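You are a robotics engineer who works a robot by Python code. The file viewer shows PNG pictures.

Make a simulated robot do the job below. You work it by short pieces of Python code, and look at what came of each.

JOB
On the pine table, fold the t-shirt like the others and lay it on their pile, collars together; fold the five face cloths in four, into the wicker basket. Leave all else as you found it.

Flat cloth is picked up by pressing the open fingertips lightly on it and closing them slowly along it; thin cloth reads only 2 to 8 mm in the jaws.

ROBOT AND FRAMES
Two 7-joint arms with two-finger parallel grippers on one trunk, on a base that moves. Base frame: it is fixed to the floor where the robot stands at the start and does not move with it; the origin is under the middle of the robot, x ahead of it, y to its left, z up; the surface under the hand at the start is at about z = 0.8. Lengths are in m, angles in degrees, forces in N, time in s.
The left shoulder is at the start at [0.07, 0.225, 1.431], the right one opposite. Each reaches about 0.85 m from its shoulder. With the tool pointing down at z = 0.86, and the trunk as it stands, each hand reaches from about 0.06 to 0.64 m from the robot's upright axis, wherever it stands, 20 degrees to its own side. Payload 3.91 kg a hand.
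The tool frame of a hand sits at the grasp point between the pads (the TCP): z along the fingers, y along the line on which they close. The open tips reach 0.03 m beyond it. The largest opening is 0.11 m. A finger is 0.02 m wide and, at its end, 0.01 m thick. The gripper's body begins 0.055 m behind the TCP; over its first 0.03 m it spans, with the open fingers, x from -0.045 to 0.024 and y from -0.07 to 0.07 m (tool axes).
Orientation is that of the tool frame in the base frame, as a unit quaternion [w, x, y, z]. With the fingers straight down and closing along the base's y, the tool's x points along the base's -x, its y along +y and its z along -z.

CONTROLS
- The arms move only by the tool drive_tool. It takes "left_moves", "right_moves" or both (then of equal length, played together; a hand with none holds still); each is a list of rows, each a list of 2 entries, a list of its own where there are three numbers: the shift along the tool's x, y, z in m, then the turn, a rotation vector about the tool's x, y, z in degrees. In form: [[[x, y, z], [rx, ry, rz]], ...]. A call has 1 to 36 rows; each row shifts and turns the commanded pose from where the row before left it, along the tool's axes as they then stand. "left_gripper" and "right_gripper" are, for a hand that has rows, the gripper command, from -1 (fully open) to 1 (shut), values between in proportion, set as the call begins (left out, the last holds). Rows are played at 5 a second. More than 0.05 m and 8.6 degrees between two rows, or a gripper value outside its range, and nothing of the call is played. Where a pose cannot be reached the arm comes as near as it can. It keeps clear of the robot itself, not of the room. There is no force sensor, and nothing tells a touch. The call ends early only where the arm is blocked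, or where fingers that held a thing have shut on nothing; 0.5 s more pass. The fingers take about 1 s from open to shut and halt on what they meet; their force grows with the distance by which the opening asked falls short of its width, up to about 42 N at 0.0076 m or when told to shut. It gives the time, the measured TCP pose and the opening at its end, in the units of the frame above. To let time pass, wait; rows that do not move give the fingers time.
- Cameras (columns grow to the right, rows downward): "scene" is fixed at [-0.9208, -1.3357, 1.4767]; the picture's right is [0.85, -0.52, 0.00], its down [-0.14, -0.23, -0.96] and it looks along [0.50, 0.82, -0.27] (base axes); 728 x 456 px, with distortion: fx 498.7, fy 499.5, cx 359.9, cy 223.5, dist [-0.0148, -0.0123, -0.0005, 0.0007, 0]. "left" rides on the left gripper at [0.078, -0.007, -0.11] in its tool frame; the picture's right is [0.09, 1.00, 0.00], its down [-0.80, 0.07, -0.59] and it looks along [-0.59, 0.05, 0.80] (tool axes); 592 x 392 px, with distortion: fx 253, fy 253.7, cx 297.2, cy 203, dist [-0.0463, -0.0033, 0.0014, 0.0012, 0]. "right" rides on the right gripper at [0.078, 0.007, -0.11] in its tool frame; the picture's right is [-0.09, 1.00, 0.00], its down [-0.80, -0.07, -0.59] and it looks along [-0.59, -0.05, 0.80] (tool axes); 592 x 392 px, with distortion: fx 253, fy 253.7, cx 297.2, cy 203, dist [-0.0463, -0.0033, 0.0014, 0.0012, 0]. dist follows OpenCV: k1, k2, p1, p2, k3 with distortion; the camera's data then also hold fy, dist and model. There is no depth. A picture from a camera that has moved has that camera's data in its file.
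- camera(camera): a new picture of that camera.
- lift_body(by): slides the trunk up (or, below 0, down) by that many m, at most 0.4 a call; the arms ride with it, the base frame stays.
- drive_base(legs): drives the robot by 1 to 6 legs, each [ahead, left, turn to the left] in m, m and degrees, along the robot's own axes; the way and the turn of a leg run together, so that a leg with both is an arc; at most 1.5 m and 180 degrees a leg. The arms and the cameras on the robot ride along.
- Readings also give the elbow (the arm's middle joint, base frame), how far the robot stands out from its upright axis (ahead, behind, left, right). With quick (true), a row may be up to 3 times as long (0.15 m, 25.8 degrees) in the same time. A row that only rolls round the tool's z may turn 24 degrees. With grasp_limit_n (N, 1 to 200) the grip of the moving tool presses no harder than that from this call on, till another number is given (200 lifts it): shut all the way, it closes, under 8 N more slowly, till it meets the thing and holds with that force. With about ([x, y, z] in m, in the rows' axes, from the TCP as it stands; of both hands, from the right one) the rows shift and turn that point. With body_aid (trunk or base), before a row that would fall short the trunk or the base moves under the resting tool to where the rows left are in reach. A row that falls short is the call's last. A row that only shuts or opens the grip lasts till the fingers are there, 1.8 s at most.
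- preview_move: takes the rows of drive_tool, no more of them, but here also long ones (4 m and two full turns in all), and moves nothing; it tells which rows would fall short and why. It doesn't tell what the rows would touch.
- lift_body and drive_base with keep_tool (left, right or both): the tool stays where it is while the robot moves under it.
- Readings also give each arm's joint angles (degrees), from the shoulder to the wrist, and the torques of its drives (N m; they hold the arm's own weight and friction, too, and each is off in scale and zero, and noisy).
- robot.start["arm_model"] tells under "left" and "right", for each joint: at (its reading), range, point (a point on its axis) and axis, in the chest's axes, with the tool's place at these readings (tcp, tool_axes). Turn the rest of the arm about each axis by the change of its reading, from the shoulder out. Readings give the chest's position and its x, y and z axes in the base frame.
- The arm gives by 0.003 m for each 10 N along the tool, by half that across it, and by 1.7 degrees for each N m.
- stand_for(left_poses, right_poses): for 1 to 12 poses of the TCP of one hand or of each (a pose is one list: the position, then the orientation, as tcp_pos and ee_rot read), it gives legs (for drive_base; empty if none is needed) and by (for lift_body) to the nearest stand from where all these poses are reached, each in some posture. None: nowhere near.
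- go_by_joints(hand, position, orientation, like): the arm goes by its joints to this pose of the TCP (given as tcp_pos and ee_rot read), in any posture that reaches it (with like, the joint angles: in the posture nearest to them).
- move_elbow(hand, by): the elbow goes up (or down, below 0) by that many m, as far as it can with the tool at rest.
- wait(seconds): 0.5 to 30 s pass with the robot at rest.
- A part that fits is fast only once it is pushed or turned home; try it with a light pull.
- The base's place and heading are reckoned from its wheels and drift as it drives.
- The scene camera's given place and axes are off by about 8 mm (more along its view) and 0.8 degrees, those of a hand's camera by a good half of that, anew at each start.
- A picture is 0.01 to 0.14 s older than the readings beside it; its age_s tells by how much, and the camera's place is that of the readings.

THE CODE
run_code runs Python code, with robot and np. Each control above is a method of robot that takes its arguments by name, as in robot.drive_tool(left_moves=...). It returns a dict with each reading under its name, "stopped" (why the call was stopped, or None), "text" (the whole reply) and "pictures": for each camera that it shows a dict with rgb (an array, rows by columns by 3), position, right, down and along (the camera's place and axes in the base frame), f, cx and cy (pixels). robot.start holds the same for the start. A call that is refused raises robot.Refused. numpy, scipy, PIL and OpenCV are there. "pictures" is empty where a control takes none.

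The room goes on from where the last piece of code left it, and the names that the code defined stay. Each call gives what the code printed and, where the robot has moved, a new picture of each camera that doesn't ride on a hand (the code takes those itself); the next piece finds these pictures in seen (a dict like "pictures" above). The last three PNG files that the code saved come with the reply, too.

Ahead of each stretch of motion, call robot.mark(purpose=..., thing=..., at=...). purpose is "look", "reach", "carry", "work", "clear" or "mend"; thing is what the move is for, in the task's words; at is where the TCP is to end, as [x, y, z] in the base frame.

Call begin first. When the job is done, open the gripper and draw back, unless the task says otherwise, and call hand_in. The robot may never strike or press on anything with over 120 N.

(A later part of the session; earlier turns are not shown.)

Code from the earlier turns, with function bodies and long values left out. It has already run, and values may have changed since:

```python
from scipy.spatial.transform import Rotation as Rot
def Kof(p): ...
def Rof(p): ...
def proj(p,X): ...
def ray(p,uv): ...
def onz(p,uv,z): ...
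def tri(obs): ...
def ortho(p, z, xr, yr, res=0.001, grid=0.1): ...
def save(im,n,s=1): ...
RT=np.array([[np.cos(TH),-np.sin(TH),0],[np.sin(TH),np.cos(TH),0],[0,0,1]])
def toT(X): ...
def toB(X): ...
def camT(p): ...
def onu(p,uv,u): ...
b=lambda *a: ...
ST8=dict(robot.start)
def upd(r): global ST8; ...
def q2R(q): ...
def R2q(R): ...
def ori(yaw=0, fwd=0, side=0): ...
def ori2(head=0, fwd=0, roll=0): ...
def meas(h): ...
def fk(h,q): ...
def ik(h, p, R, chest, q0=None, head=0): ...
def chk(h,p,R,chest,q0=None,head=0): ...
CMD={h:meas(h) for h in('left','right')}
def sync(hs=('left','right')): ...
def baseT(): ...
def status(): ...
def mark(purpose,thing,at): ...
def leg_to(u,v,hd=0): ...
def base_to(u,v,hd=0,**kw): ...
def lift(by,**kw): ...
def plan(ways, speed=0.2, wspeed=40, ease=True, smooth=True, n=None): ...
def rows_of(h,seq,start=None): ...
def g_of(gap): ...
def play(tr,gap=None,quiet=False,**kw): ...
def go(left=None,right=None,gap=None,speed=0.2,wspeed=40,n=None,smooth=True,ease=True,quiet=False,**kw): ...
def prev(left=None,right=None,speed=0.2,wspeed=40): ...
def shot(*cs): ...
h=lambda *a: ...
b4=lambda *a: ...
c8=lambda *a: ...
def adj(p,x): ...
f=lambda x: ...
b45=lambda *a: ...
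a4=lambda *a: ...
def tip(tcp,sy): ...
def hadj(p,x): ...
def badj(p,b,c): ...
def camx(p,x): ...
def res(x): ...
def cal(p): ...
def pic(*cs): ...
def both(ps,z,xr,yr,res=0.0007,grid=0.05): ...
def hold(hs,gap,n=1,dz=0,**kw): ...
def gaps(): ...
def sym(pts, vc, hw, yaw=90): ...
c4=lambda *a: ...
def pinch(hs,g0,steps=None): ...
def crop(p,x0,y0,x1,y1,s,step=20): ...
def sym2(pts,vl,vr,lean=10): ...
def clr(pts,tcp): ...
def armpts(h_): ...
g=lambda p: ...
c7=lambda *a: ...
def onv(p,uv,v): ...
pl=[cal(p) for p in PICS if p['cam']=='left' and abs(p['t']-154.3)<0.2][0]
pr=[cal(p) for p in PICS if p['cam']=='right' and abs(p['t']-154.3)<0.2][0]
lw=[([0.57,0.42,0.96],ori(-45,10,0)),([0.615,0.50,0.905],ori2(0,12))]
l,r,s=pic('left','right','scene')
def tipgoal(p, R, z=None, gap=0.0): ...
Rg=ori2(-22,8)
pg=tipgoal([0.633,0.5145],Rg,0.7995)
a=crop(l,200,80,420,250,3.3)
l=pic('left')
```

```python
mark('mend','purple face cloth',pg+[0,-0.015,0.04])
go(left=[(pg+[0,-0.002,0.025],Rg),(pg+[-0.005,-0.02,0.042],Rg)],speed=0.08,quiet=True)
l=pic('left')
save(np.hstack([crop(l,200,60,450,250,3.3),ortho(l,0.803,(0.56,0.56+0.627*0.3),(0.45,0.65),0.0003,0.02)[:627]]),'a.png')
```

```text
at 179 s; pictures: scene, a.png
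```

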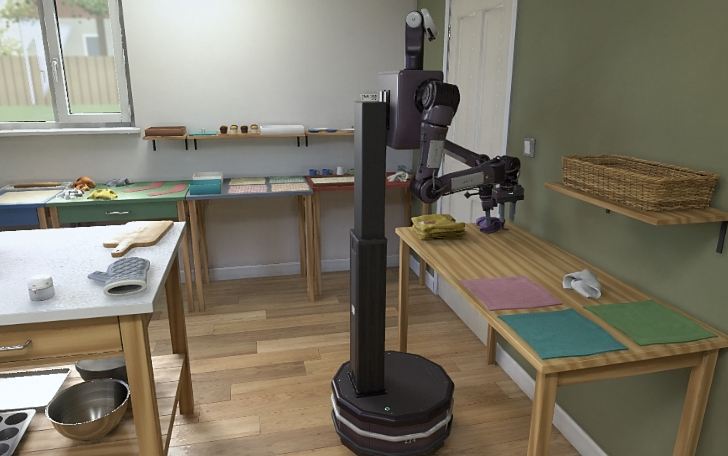

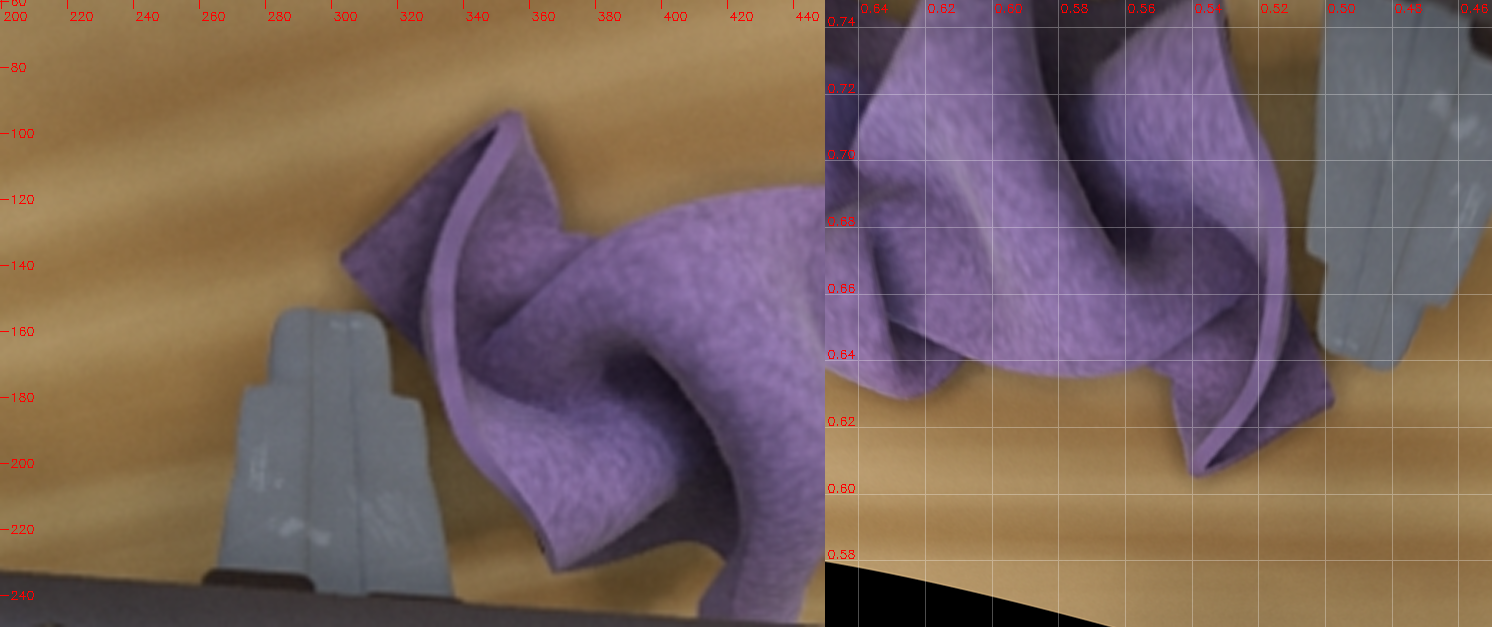

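```python
def ori3(head,fwd,side): return Rot.from_euler('z',head,degrees=True).as_matrix()@ori(0,fwd,side)
Rg=ori3(-21,6,4); bis=np.array([0.363,0.932]); A_=np.array([0.627,0.498])
p1=tipgoal(A_-0.026*bis,Rg,0.83,0.027); p2=tipgoal(A_-0.02*bis,Rg,0.808,0.027); p3=tipgoal(A_+0.010*bis,Rg,0.806,0.027); pg=tipgoal(A_+0.011*bis,Rg,0.7985,0.027)
mark('reach','purple face cloth',pg)
go(left=[(p1,Rg),(p2,Rg),(p3,Rg),(pg,Rg)],gap=0.027,speed=0.05)
l=pic('left'); a=crop(l,200,80,420,250,3.3); save(a,'a.png')
```

```text
t 181.4 stopped None base [0.097 0.232 0.7  ] chest z 1.4316
  left [0.6262 0.5081 0.8333] d [-1.2  0.6  2.4] ang 0.4 gap 0.0271 q [41.9, 29.2, -66.3, 48.5, -49.2, -28.1, 66.8] tq [15.49, 3.17, 4.85, 2.86, 0.25, 0.11, -0.01] elb [0.35 0.59 1.24]
  right [0.5076 0.1246 0.9992] d [-1.3  1.   0.5] ang 0.0 gap 0.0297 q [-9.4, -3.8, -10.2, 110.5, -13.5, -96.1, -66.5] tq [5.4, -3.58, -0.58, 9.98, -0.1, 0.19, 0.01] elb [0.14 0.03 1.13]
at 181 s; pictures: scene, a.png
```

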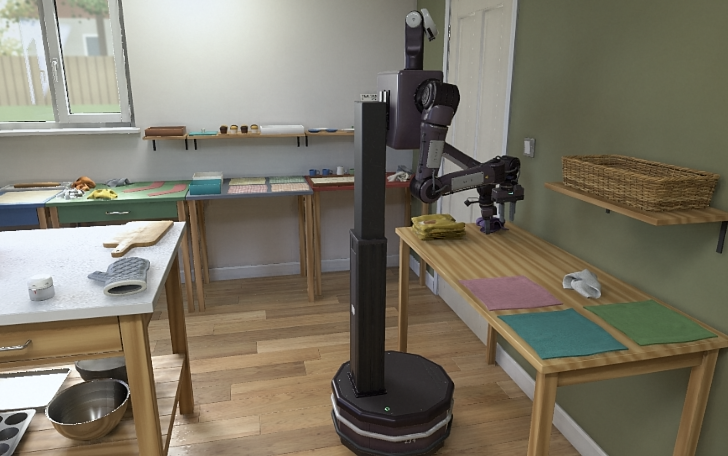

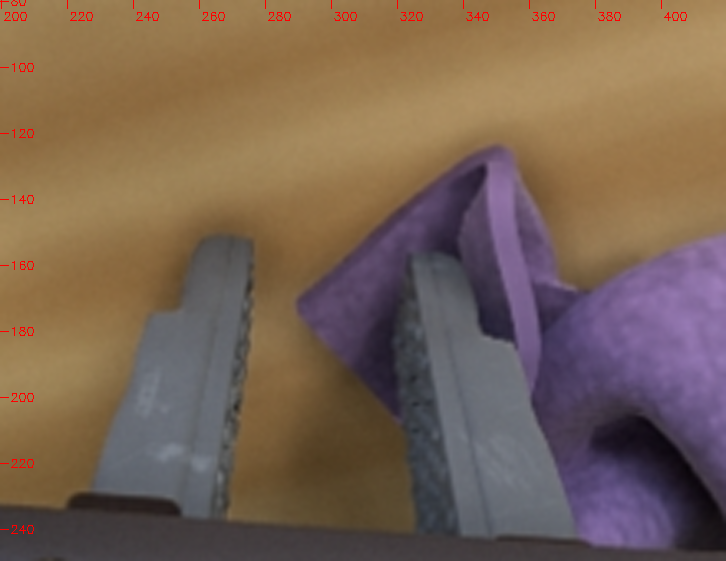

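```python
hold(['left'],0.015,dz=-0.0005); 
l=pic('left'); a=crop(l,200,80,420,250,3.3)
hold(['left'],0.0,dz=-0.0005); status()
l=pic('left'); save(np.hstack([a,crop(l,200,80,420,250,3.3)]),'a.png')
```

```text
t 183.1 stopped None base [0.097 0.232 0.7  ] chest z 1.4316
  left [0.6271 0.5093 0.8336] d [-0.2  1.8  3.7] ang 0.6 gap 0.0024 q [41.8, 29.2, -66.2, 48.4, -49.1, -28.0, 66.8] tq [12.75, 2.26, 4.49, 3.4, -0.08, 0.55, 0.01] elb [0.35 0.59 1.24]
  right [0.508  0.1249 0.999 ] d [-1.   1.3  0.3] ang 0.0 gap 0.0297 q [-9.4, -3.8, -10.2, 110.4, -13.5, -96.1, -66.6] tq [5.39, -3.67, -0.98, 9.91, -0.08, 0.13, 0.05] elb [0.14 0.03 1.13]
at 183 s; pictures: scene, a.png
```

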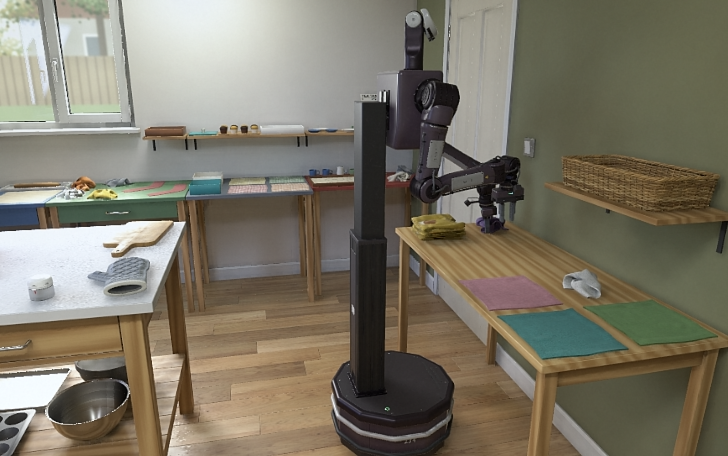

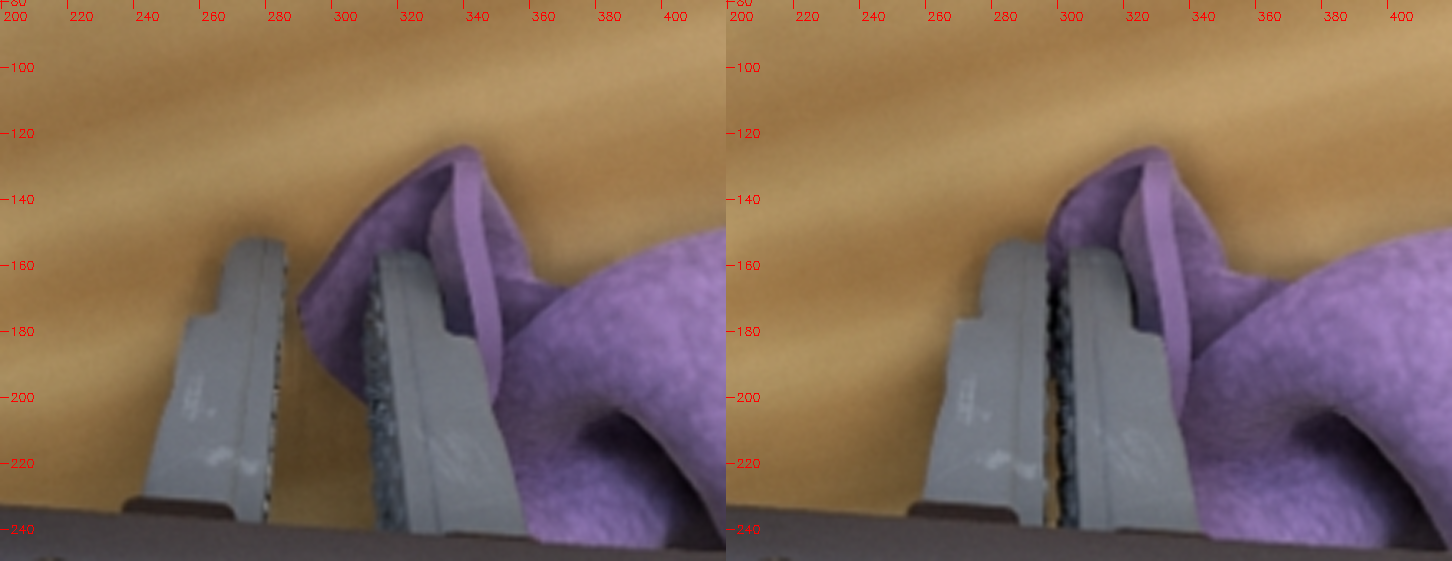

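```python
lw=[([0.62,0.49,0.89],ori3(-30,8,0)),([0.60,0.43,1.03],ori(-60,22,0)),([0.55,0.35,1.195],ori(-90,38,0))]
rw=[([0.50,0.12,1.0],ori(90,5,12)),([0.49,0.115,1.0],ori(90,10,30)),([0.48,0.11,1.0],ori(90,15,48))]
prev(lw,rw)
mark('carry','purple face cloth',lw[-1][0])
go(lw,rw,gap={'right':0.05},speed=0.15)
print(clr(*armpts('right')))
l,r,s=pic('left','right','scene')
save(np.hstack([l['rgb'],r['rgb']]),'a.png',1.3); save(crop(s,440,130,580,270,7),'c.png')
```

```text
12 rows; right hand would fall short: row 6, 7, 8, 9, 10, 11 (row 6: the arm would meet the robot's body; short by 0.002 m and 4.0 degrees; another posture of the arm reaches the last pose; with body_aid the robot looks for a place from which the rows are in reach)
t 187.2 stopped None base [0.097 0.232 0.7  ] chest z 1.4307
  left [0.605  0.45   0.9898] d [  55.   100.  -205.2] ang 44.1 gap 0.0022 q [47.1, 46.7, -67.5, 93.6, -62.4, -38.0, 67.1] tq [14.83, 3.31, 8.53, 3.76, 0.55, -0.09, -0.08] elb [0.33 0.67 1.29]
  right [0.492  0.1183 1.0012] d [12.   8.3  1.2] ang 28.2 gap 0.0497 q [-7.1, -8.7, -13.7, 109.5, 74.5, -98.7, -149.3] tq [5.48, -3.49, -1.64, 8.57, -0.34, -0.28, 0.05] elb [0.15 0.06 1.14]
[0.192 0.132 0.125 0.125]
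at 187 s; pictures: scene, a.png, c.png
```

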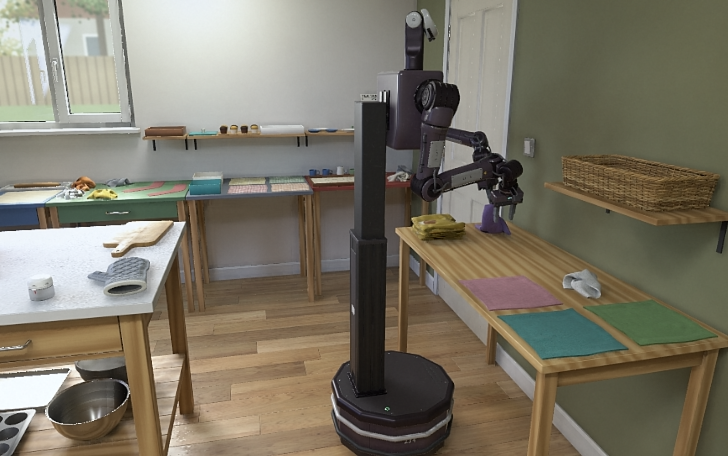

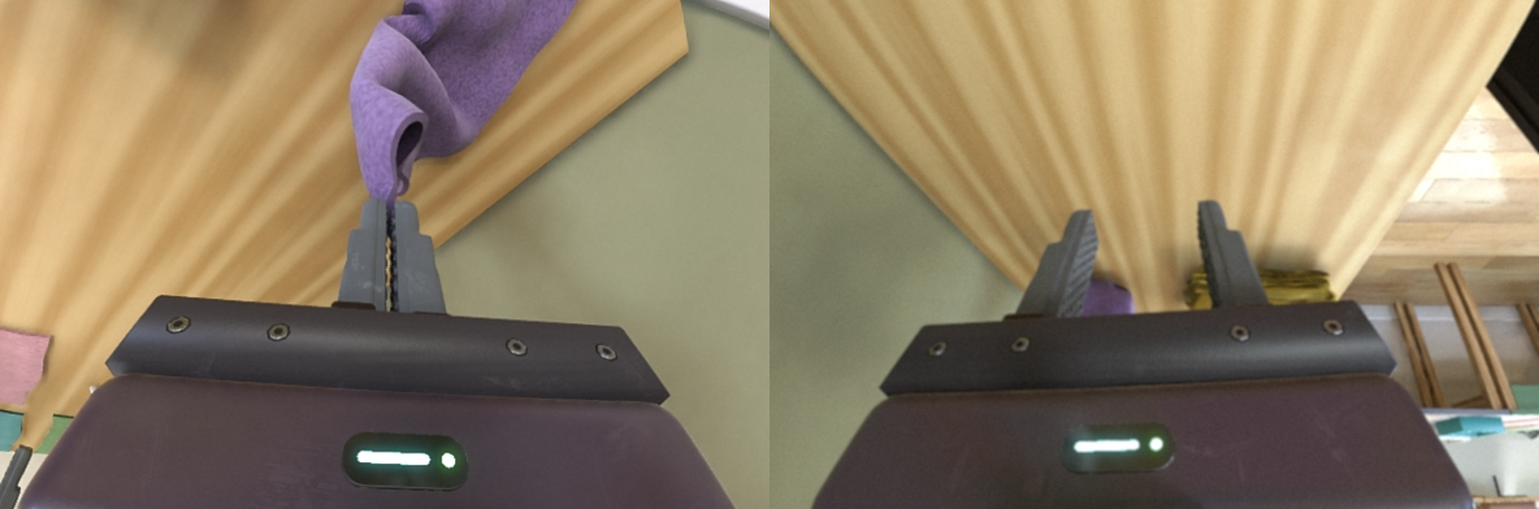

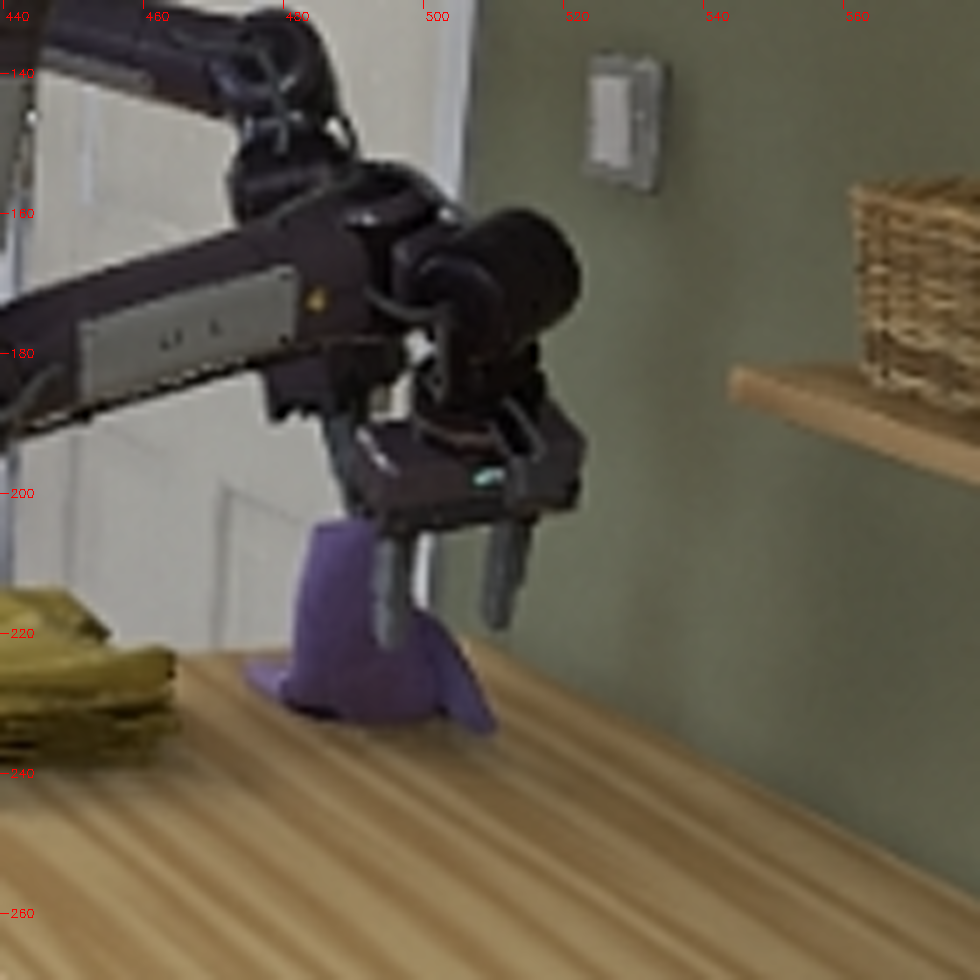

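```python
print(ST8['text'][-500:] if 0 else '')
sync()
def check(tr):
    N=len(next(iter(tr.values()))); st=int(np.ceil(N/36))
    a={h_+'_moves':rows_of(h_,seq[::-1][::st][::-1]) for h_,seq in tr.items()}
    t=robot.preview_move(**a)['text']
    return ('every row is in reach' in t),t
def go(left=None,right=None,gap=None,speed=0.2,wspeed=40,n=None,smooth=True,ease=True,quiet=False,force=False,**kw):
    ways={h_:w for h_,w in(('left',left),('right',right)) if w is not None}
    tr=plan(ways,speed,wspeed,ease,smooth,n)
    ok,t=check(tr)
    if not ok and not force: raise RuntimeError('preview: '+t)
    r=play(tr,gap,quiet,**kw)
    for h_ in tr:
        p,R=meas(h_)
        if np.linalg.norm(p-CMD[h_][0])>0.012 or Rot.from_matrix(R@CMD[h_][1].T).magnitude()>0.06:
            print(r['text']); sync(); raise RuntimeError('fell short')
    return r
lw=[([0.585,0.40,1.08],ori(-70,28,0)),([0.55,0.35,1.195],ori(-90,38,0))]
go(left=lw,speed=0.15)
l,r,s=pic('left','right','scene')
save(np.hstack([l['rgb'],r['rgb']]),'a.png',1.3); save(crop(s,440,130,580,270,7),'c.png')
```

```text
t 189.4 stopped None base [0.097 0.232 0.7  ] chest z 1.4313
  left [0.5502 0.3503 1.1944] d [ 0.2  0.3 -0.6] ang 0.2 gap 0.0015 q [95.0, 38.1, -97.6, 129.4, -84.3, -37.8, 90.4] tq [13.91, 0.69, 8.6, -0.3, 0.07, -0.51, -0.08] elb [0.41 0.63 1.45]
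  right [0.4921 0.118  1.0009] d [ 0.2 -0.3 -0.3] ang 0.2 gap 0.0497 q [-6.7, -8.3, -14.0, 109.0, 76.1, -98.9, -150.5] tq [5.55, -3.57, -1.65, 8.66, -0.31, -0.25, 0.07] elb [0.16 0.06 1.14]
at 191 s; pictures: scene, a.png, c.png
```

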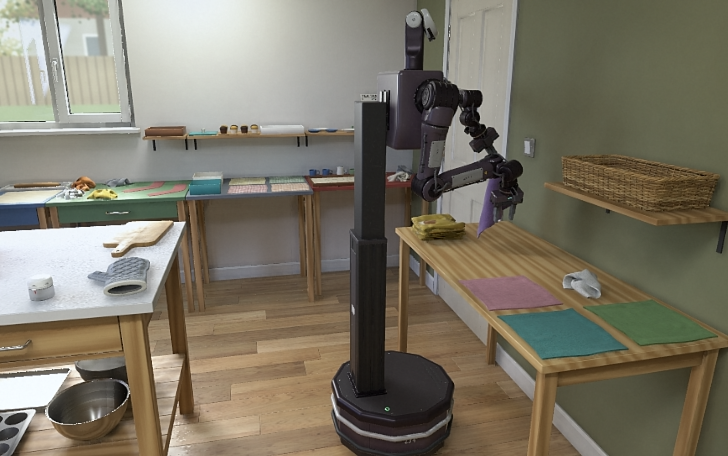

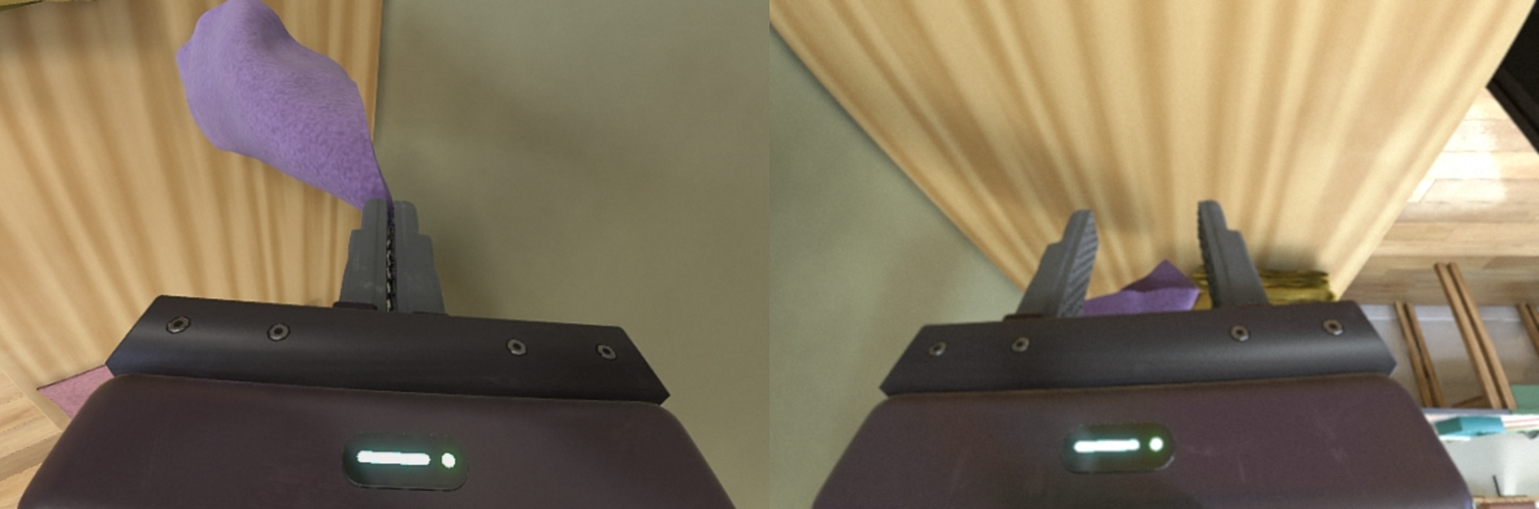

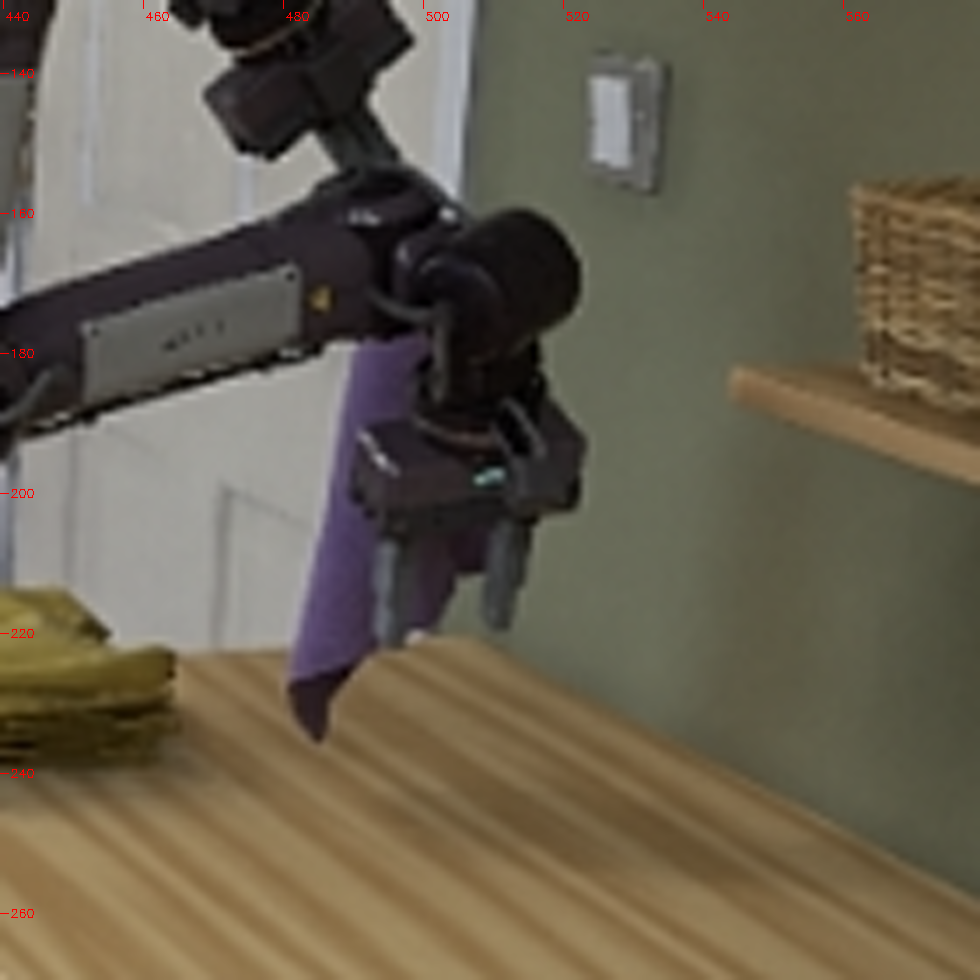

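```python
lH,rH,sH=l,r,s
rw=[([0.47,0.15,0.99],ori2(50,55))]
prev(right=rw)
chk('right',rw[0][0],rw[0][1],[0.097,0.232,1.43],ST8['right_joint angles'])
```

```text
8 rows; right hand would fall short: row 2, 3, 4, 5, 6, 7 (row 2: the arm would meet the robot's body; short by 0.005 m and 7.0 degrees; another posture of the arm reaches the last pose; with body_aid the robot looks for a place from which the rows are in reach)
right [0.47 0.15 0.99] err 0.041 20.8 [  -7.  -21.    3.  110.   82. -113. -145.] elbow [0.15 0.11 1.15] wrist [ 0.43 -0.    1.16]
at 195 s; pictures: scene
```

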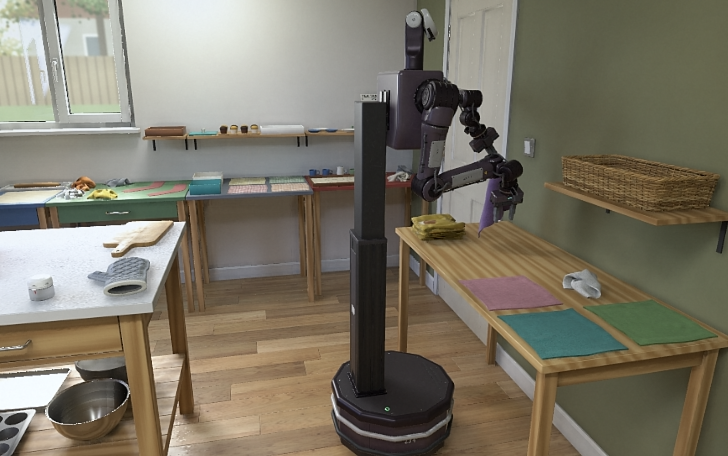

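```python
def chestT(): return toT(ST8['chest position'])
def postures(h_,p,R,n=12,ch=None):
    rng=np.random.default_rng(0); out=[]; sg=1
    for i in range(n):
        q0=np.array([rng.uniform(-20,60),rng.uniform(0,45),rng.uniform(-80,0),rng.uniform(60,120),rng.uniform(-40,40),rng.uniform(-80,-20),rng.uniform(-90,90)])
        q,e,a,pts=ik(h_,p,R,chestT() if ch is None else np.array(ch),q0,baseT()[2])
        if e<0.002 and a<1: out.append((q,pts))
    for q,pts in sorted(out,key=lambda t:t[1][3][2])[::max(1,len(out)//4)]: print(np.round(q),'elbow',np.round(pts[3],2),'clr',clr(pts,np.array(p)).min())
postures('right',[0.47,0.15,0.99],ori2(50,55))
for mid in ([([0.50,0.12,0.99],ori(70,28,2))],[([0.51,0.11,0.98],ori(70,25,0)),([0.50,0.12,0.98],ori(50,45,5))]):
    prev(right=mid+rw)
```

```text
[-29.  -4.  10. 112. -57. -30.  -6.] elbow [0.04 0.03 1.16] clr 0.193
[-29.  19.  -6. 114. -39. -21.   7.] elbow [ 0.05 -0.09  1.17] clr 0.193
[-25.  35. -19. 115. -25. -16.  17.] elbow [ 0.09 -0.16  1.2 ] clr 0.193
[  2.  59. -59. 116.   0. -13.  36.] elbow [ 0.19 -0.24  1.26] clr 0.193
11 rows; right hand would fall short: row 2, 3, 4, 5, 7, 8, 9, 10, 11 (row 2: the arm would meet the robot's body; short by 0.005 m and 7.0 degrees; another posture of the arm reaches the last pose; with body_aid the robot looks for a place from which the rows are in reach)
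14 rows; right hand would fall short: row 1, 2, 3, 4, 5, 6, 7, 8, 11, 12, 13, 14 (row 1: the arm would meet the robot's body; short by 0.004 m and 3.0 degrees; another posture of the arm reaches the last pose; with body_aid the robot looks for a place from which the rows are in reach)
at 199 s; pictures: scene
```

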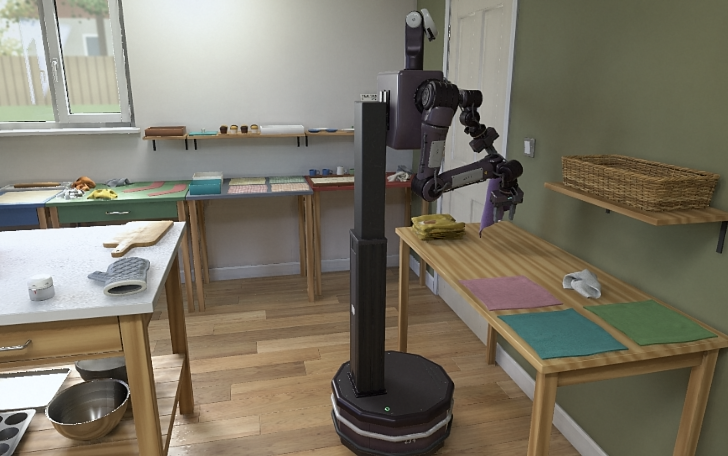

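```python
def jsweep(h_,q1,n=8):
    C=RT.T@np.array(ST8['chest axes']).T; c=chestT(); q0=np.array(ST8[h_+'_joint angles']); m=9
    for t in np.linspace(0,1,n):
        a,b_,pts=fk(h_,q0+(np.array(q1)-q0)*t); pts=pts@C.T+c; a=C@a+c; m=min(m,clr(pts,a).min()); print(np.round(a,2),end=' ')
    print('min clr',m); return m
def goj(h_,p,R,like):
    r=upd(robot.go_by_joints(hand=h_,position=[float(x) for x in toB(p)],orientation=R2q(RT@R),like=[float(x) for x in like])); sync([h_]); status(); return r
ql=[-27,28,-13,115,-31,-18,13]
if jsweep('right',ql)>0.09:
    mark('reach','purple face cloth',rw[0][0])
    goj('right',rw[0][0],rw[0][1],ql)
l,r,s=pic('left','right','scene')
save(r['rgb'],'a.png',2); save(crop(s,440,130,580,270,7),'c.png')
```

```text
[0.49 0.12 1.  ] [0.51 0.06 0.98] [0.53 0.02 0.98] [0.56 0.01 0.99] [0.57 0.03 1.  ] [0.57 0.06 1.  ] [0.53 0.11 1.  ] [0.47 0.15 0.99] min clr 0.087
at 203 s; pictures: a.png, c.png
```

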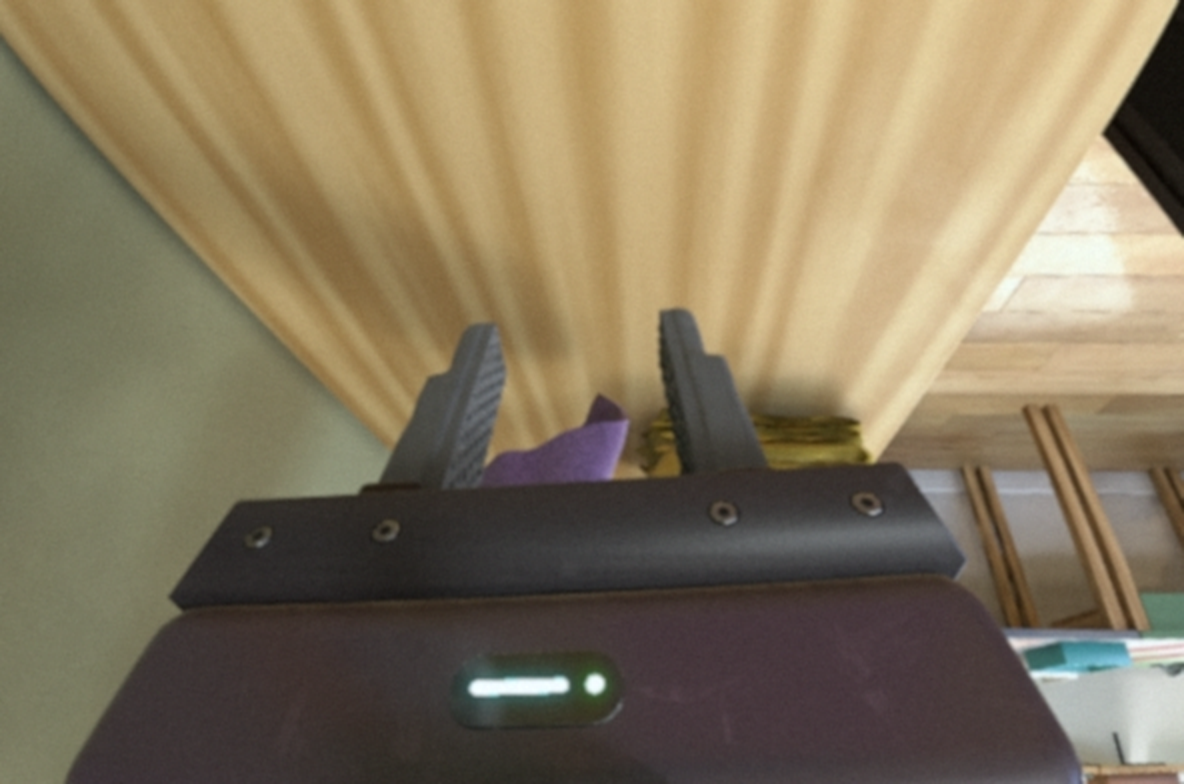

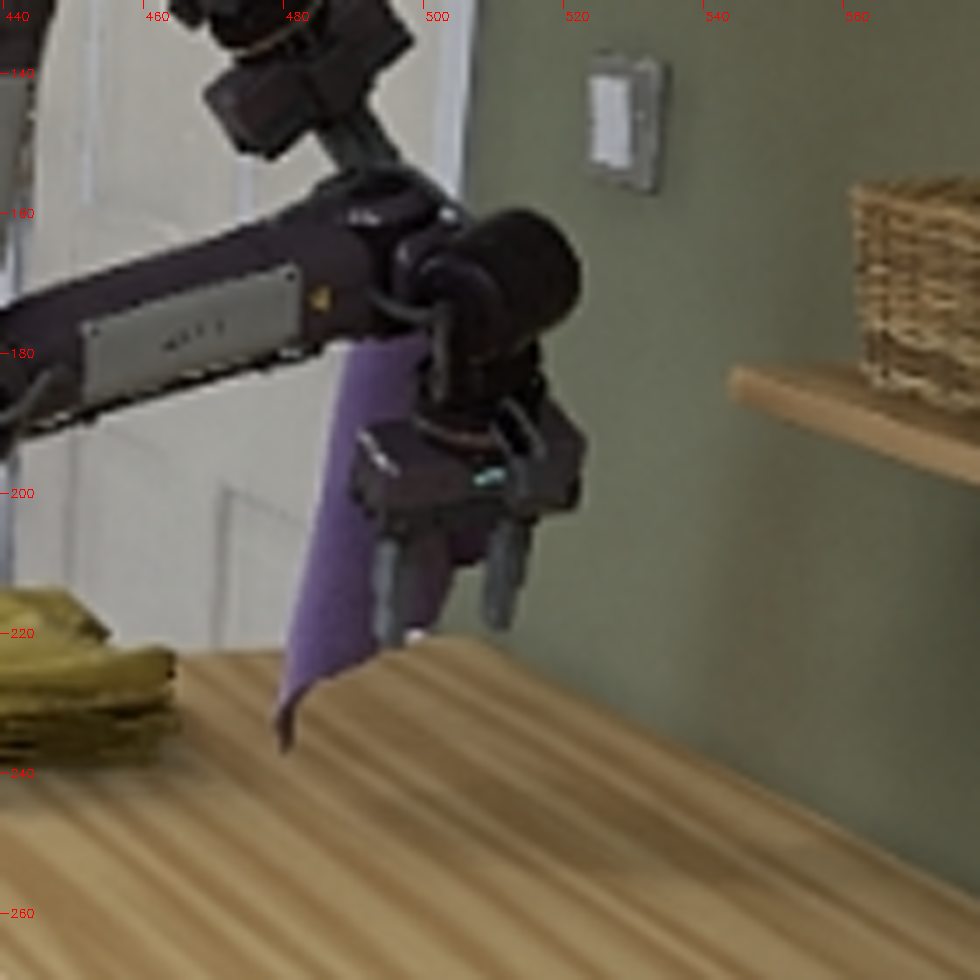

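```python
pt,Rt_=np.array([0.43,0.17,0.98]),ori2(52,55)
ql,e,a,pts=ik('right',pt,Rt_,chestT(),[-30,28,-13,115,-31,-18,13],baseT()[2]); print(np.round(ql),e,a)
if jsweep('right',ql,12)>0.10:
    mark('reach','purple face cloth',pt)
    goj('right',pt,Rt_,ql)
l,r,s=pic('left','right','scene')
save(r['rgb'],'a.png',2); save(crop(s,440,130,580,270,7),'c.png')
```

```text
[-33.  28. -15. 117. -28. -17.   7.] 4.921575268941981e-08 3.2236586069593044e-05
[0.49 0.12 1.  ] [0.49 0.08 0.99] [0.5  0.05 0.98] [0.52 0.03 0.98] [0.53 0.02 0.98] [0.54 0.02 0.98] [0.55 0.03 0.98] [0.54 0.05 0.98] [0.53 0.08 0.98] [0.51 0.11 0.98] [0.48 0.14 0.98] [0.43 0.17 0.98] min clr 0.108
t 207.5 stopped None base [0.097 0.232 0.7  ] chest z 1.4309
  left [0.5506 0.3492 1.1954] d [ 0.6 -0.8  0.4] ang 0.2 gap 0.0015 q [95.0, 38.2, -97.4, 129.2, -84.3, -37.7, 90.1] tq [14.69, 0.21, 8.28, 0.13, -0.04, -0.58, -0.03] elb [0.41 0.63 1.45]
  right [0.4293 0.1694 0.9802] d [0. 0. 0.] ang 0.0 gap 0.0497 q [-33.4, 27.5, -14.9, 117.0, -27.6, -17.0, 6.8] tq [0.63, 3.35, 2.36, 9.99, 0.14, 0.79, 0.05] elb [ 0.04 -0.13  1.2 ]
at 207 s; pictures: scene, a.png, c.png
```

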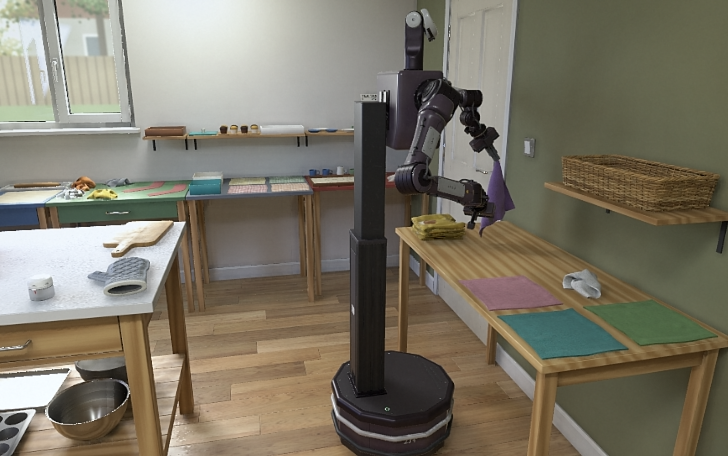

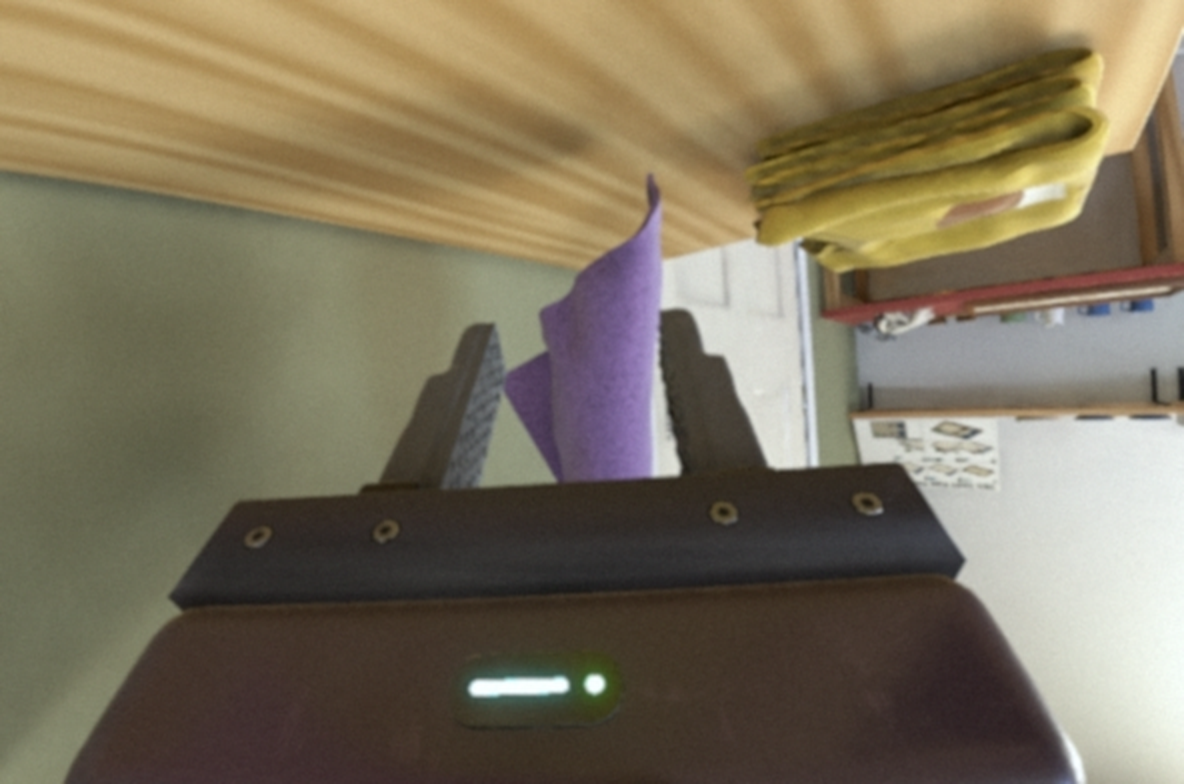

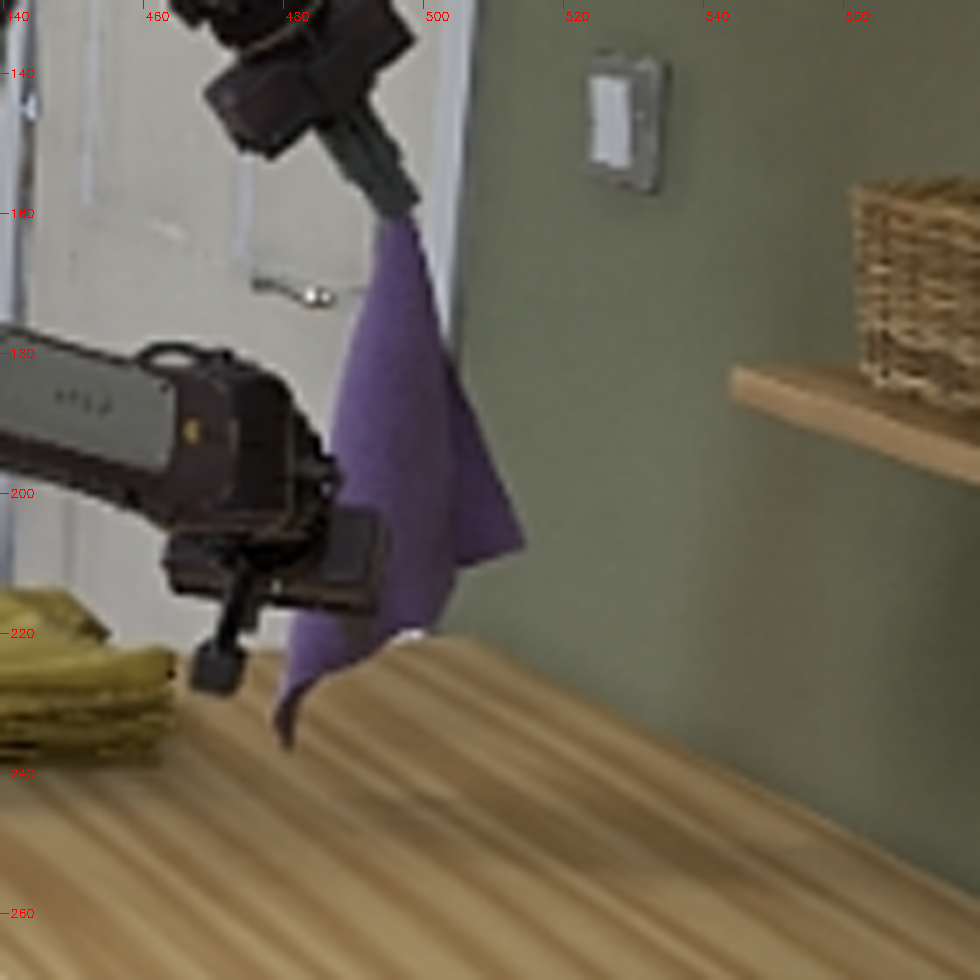

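```python
print('tip',tri([(r,(252,190)),(s,(514.5,207.5))]))
print('bottom',tri([(r,(325,87)),(s,(480.5,236.5))]))
print('mid',tri([(r,(270.5,156)),(s,(504,214))]),tri([(r,(270.5,156)),(s,(501.5,219))]))
save(np.hstack([crop(r,230,70,360,245,5),crop(l,110,0,330,175,4+1)[:, :875]]),'a.png')
print(proj(l,tri([(r,(252,190)),(s,(514.5,207.5))])[0]))
```

```text
tip (array([0.6667, 0.3396, 0.9612]), [array([-0.6, -0.8]), array([-0.2, -0.3])])
bottom (array([0.5349, 0.38  , 0.8246]), [array([-0.9,  1. ]), array([-0.4,  0.3])])
mid (array([0.6349, 0.3623, 0.9177]), [array([1.9, 5.1]), array([0.3, 2. ])]) (array([0.6026, 0.3271, 0.9163]), [array([-0.2, -0.5]), array([-0. , -0.2])])
[261.1978  93.0238]
at 207 s; pictures: a.png
```

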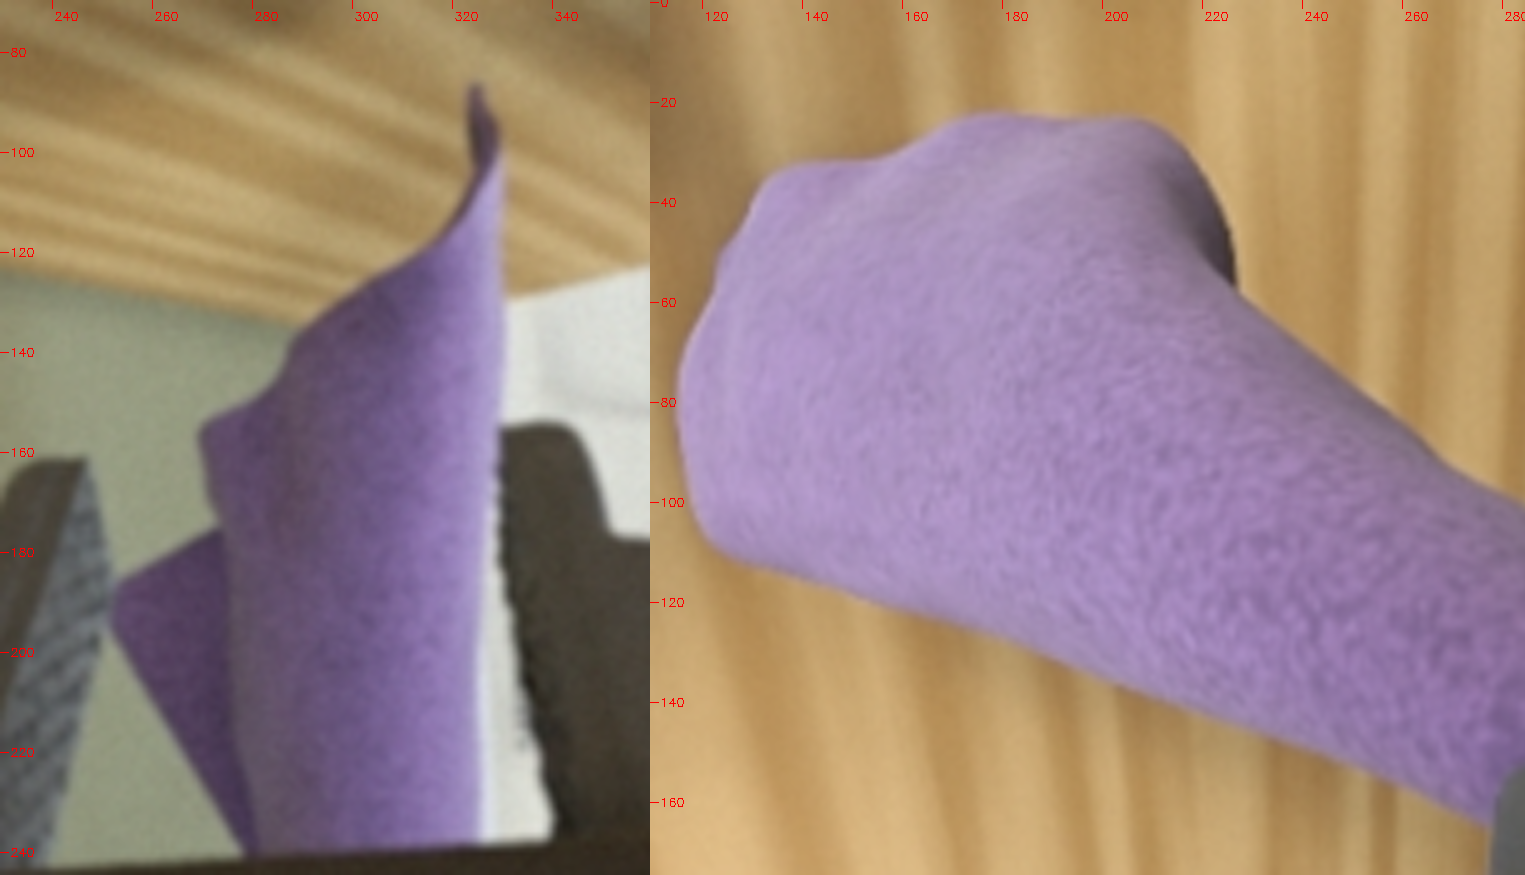

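```python
mark('work','purple face cloth',CMD['left'][0])
go(left=[([0.55,0.35,1.195],ori(-180,38,0))],wspeed=32)
for i in range(3):
    l,r,s=pic('left','right','scene')
    if i==0: a=crop(r,150,30,450,250,2.4)
print(ST8['t'],r['t'])
save(np.hstack([a,crop(r,150,30,450,250,2.4)]),'a.png'); save(crop(s,440,130,580,270,7),'c.png'); save(l['rgb'],'b.png',1.5)
```

```text
t 211.6 stopped None base [0.097 0.232 0.7  ] chest z 1.4314
  left [0.5507 0.3502 1.1949] d [ 0.7  0.2 -0.1] ang 0.3 gap 0.0013 q [115.2, 32.6, -118.5, 130.9, -68.2, -30.9, 4.0] tq [13.76, 0.68, 7.41, -1.42, -0.02, -0.64, -0.07] elb [0.4  0.61 1.54]
  right [0.4295 0.1691 0.9801] d [ 0.2 -0.3 -0.1] ang 0.2 gap 0.0497 q [-33.4, 27.5, -14.9, 116.9, -27.6, -17.0, 6.8] tq [0.13, 2.78, 2.24, 10.18, 0.19, 0.87, 0.06] elb [ 0.04 -0.13  1.2 ]
211.6 211.6
at 216 s; pictures: scene, a.png, c.png, b.png
```

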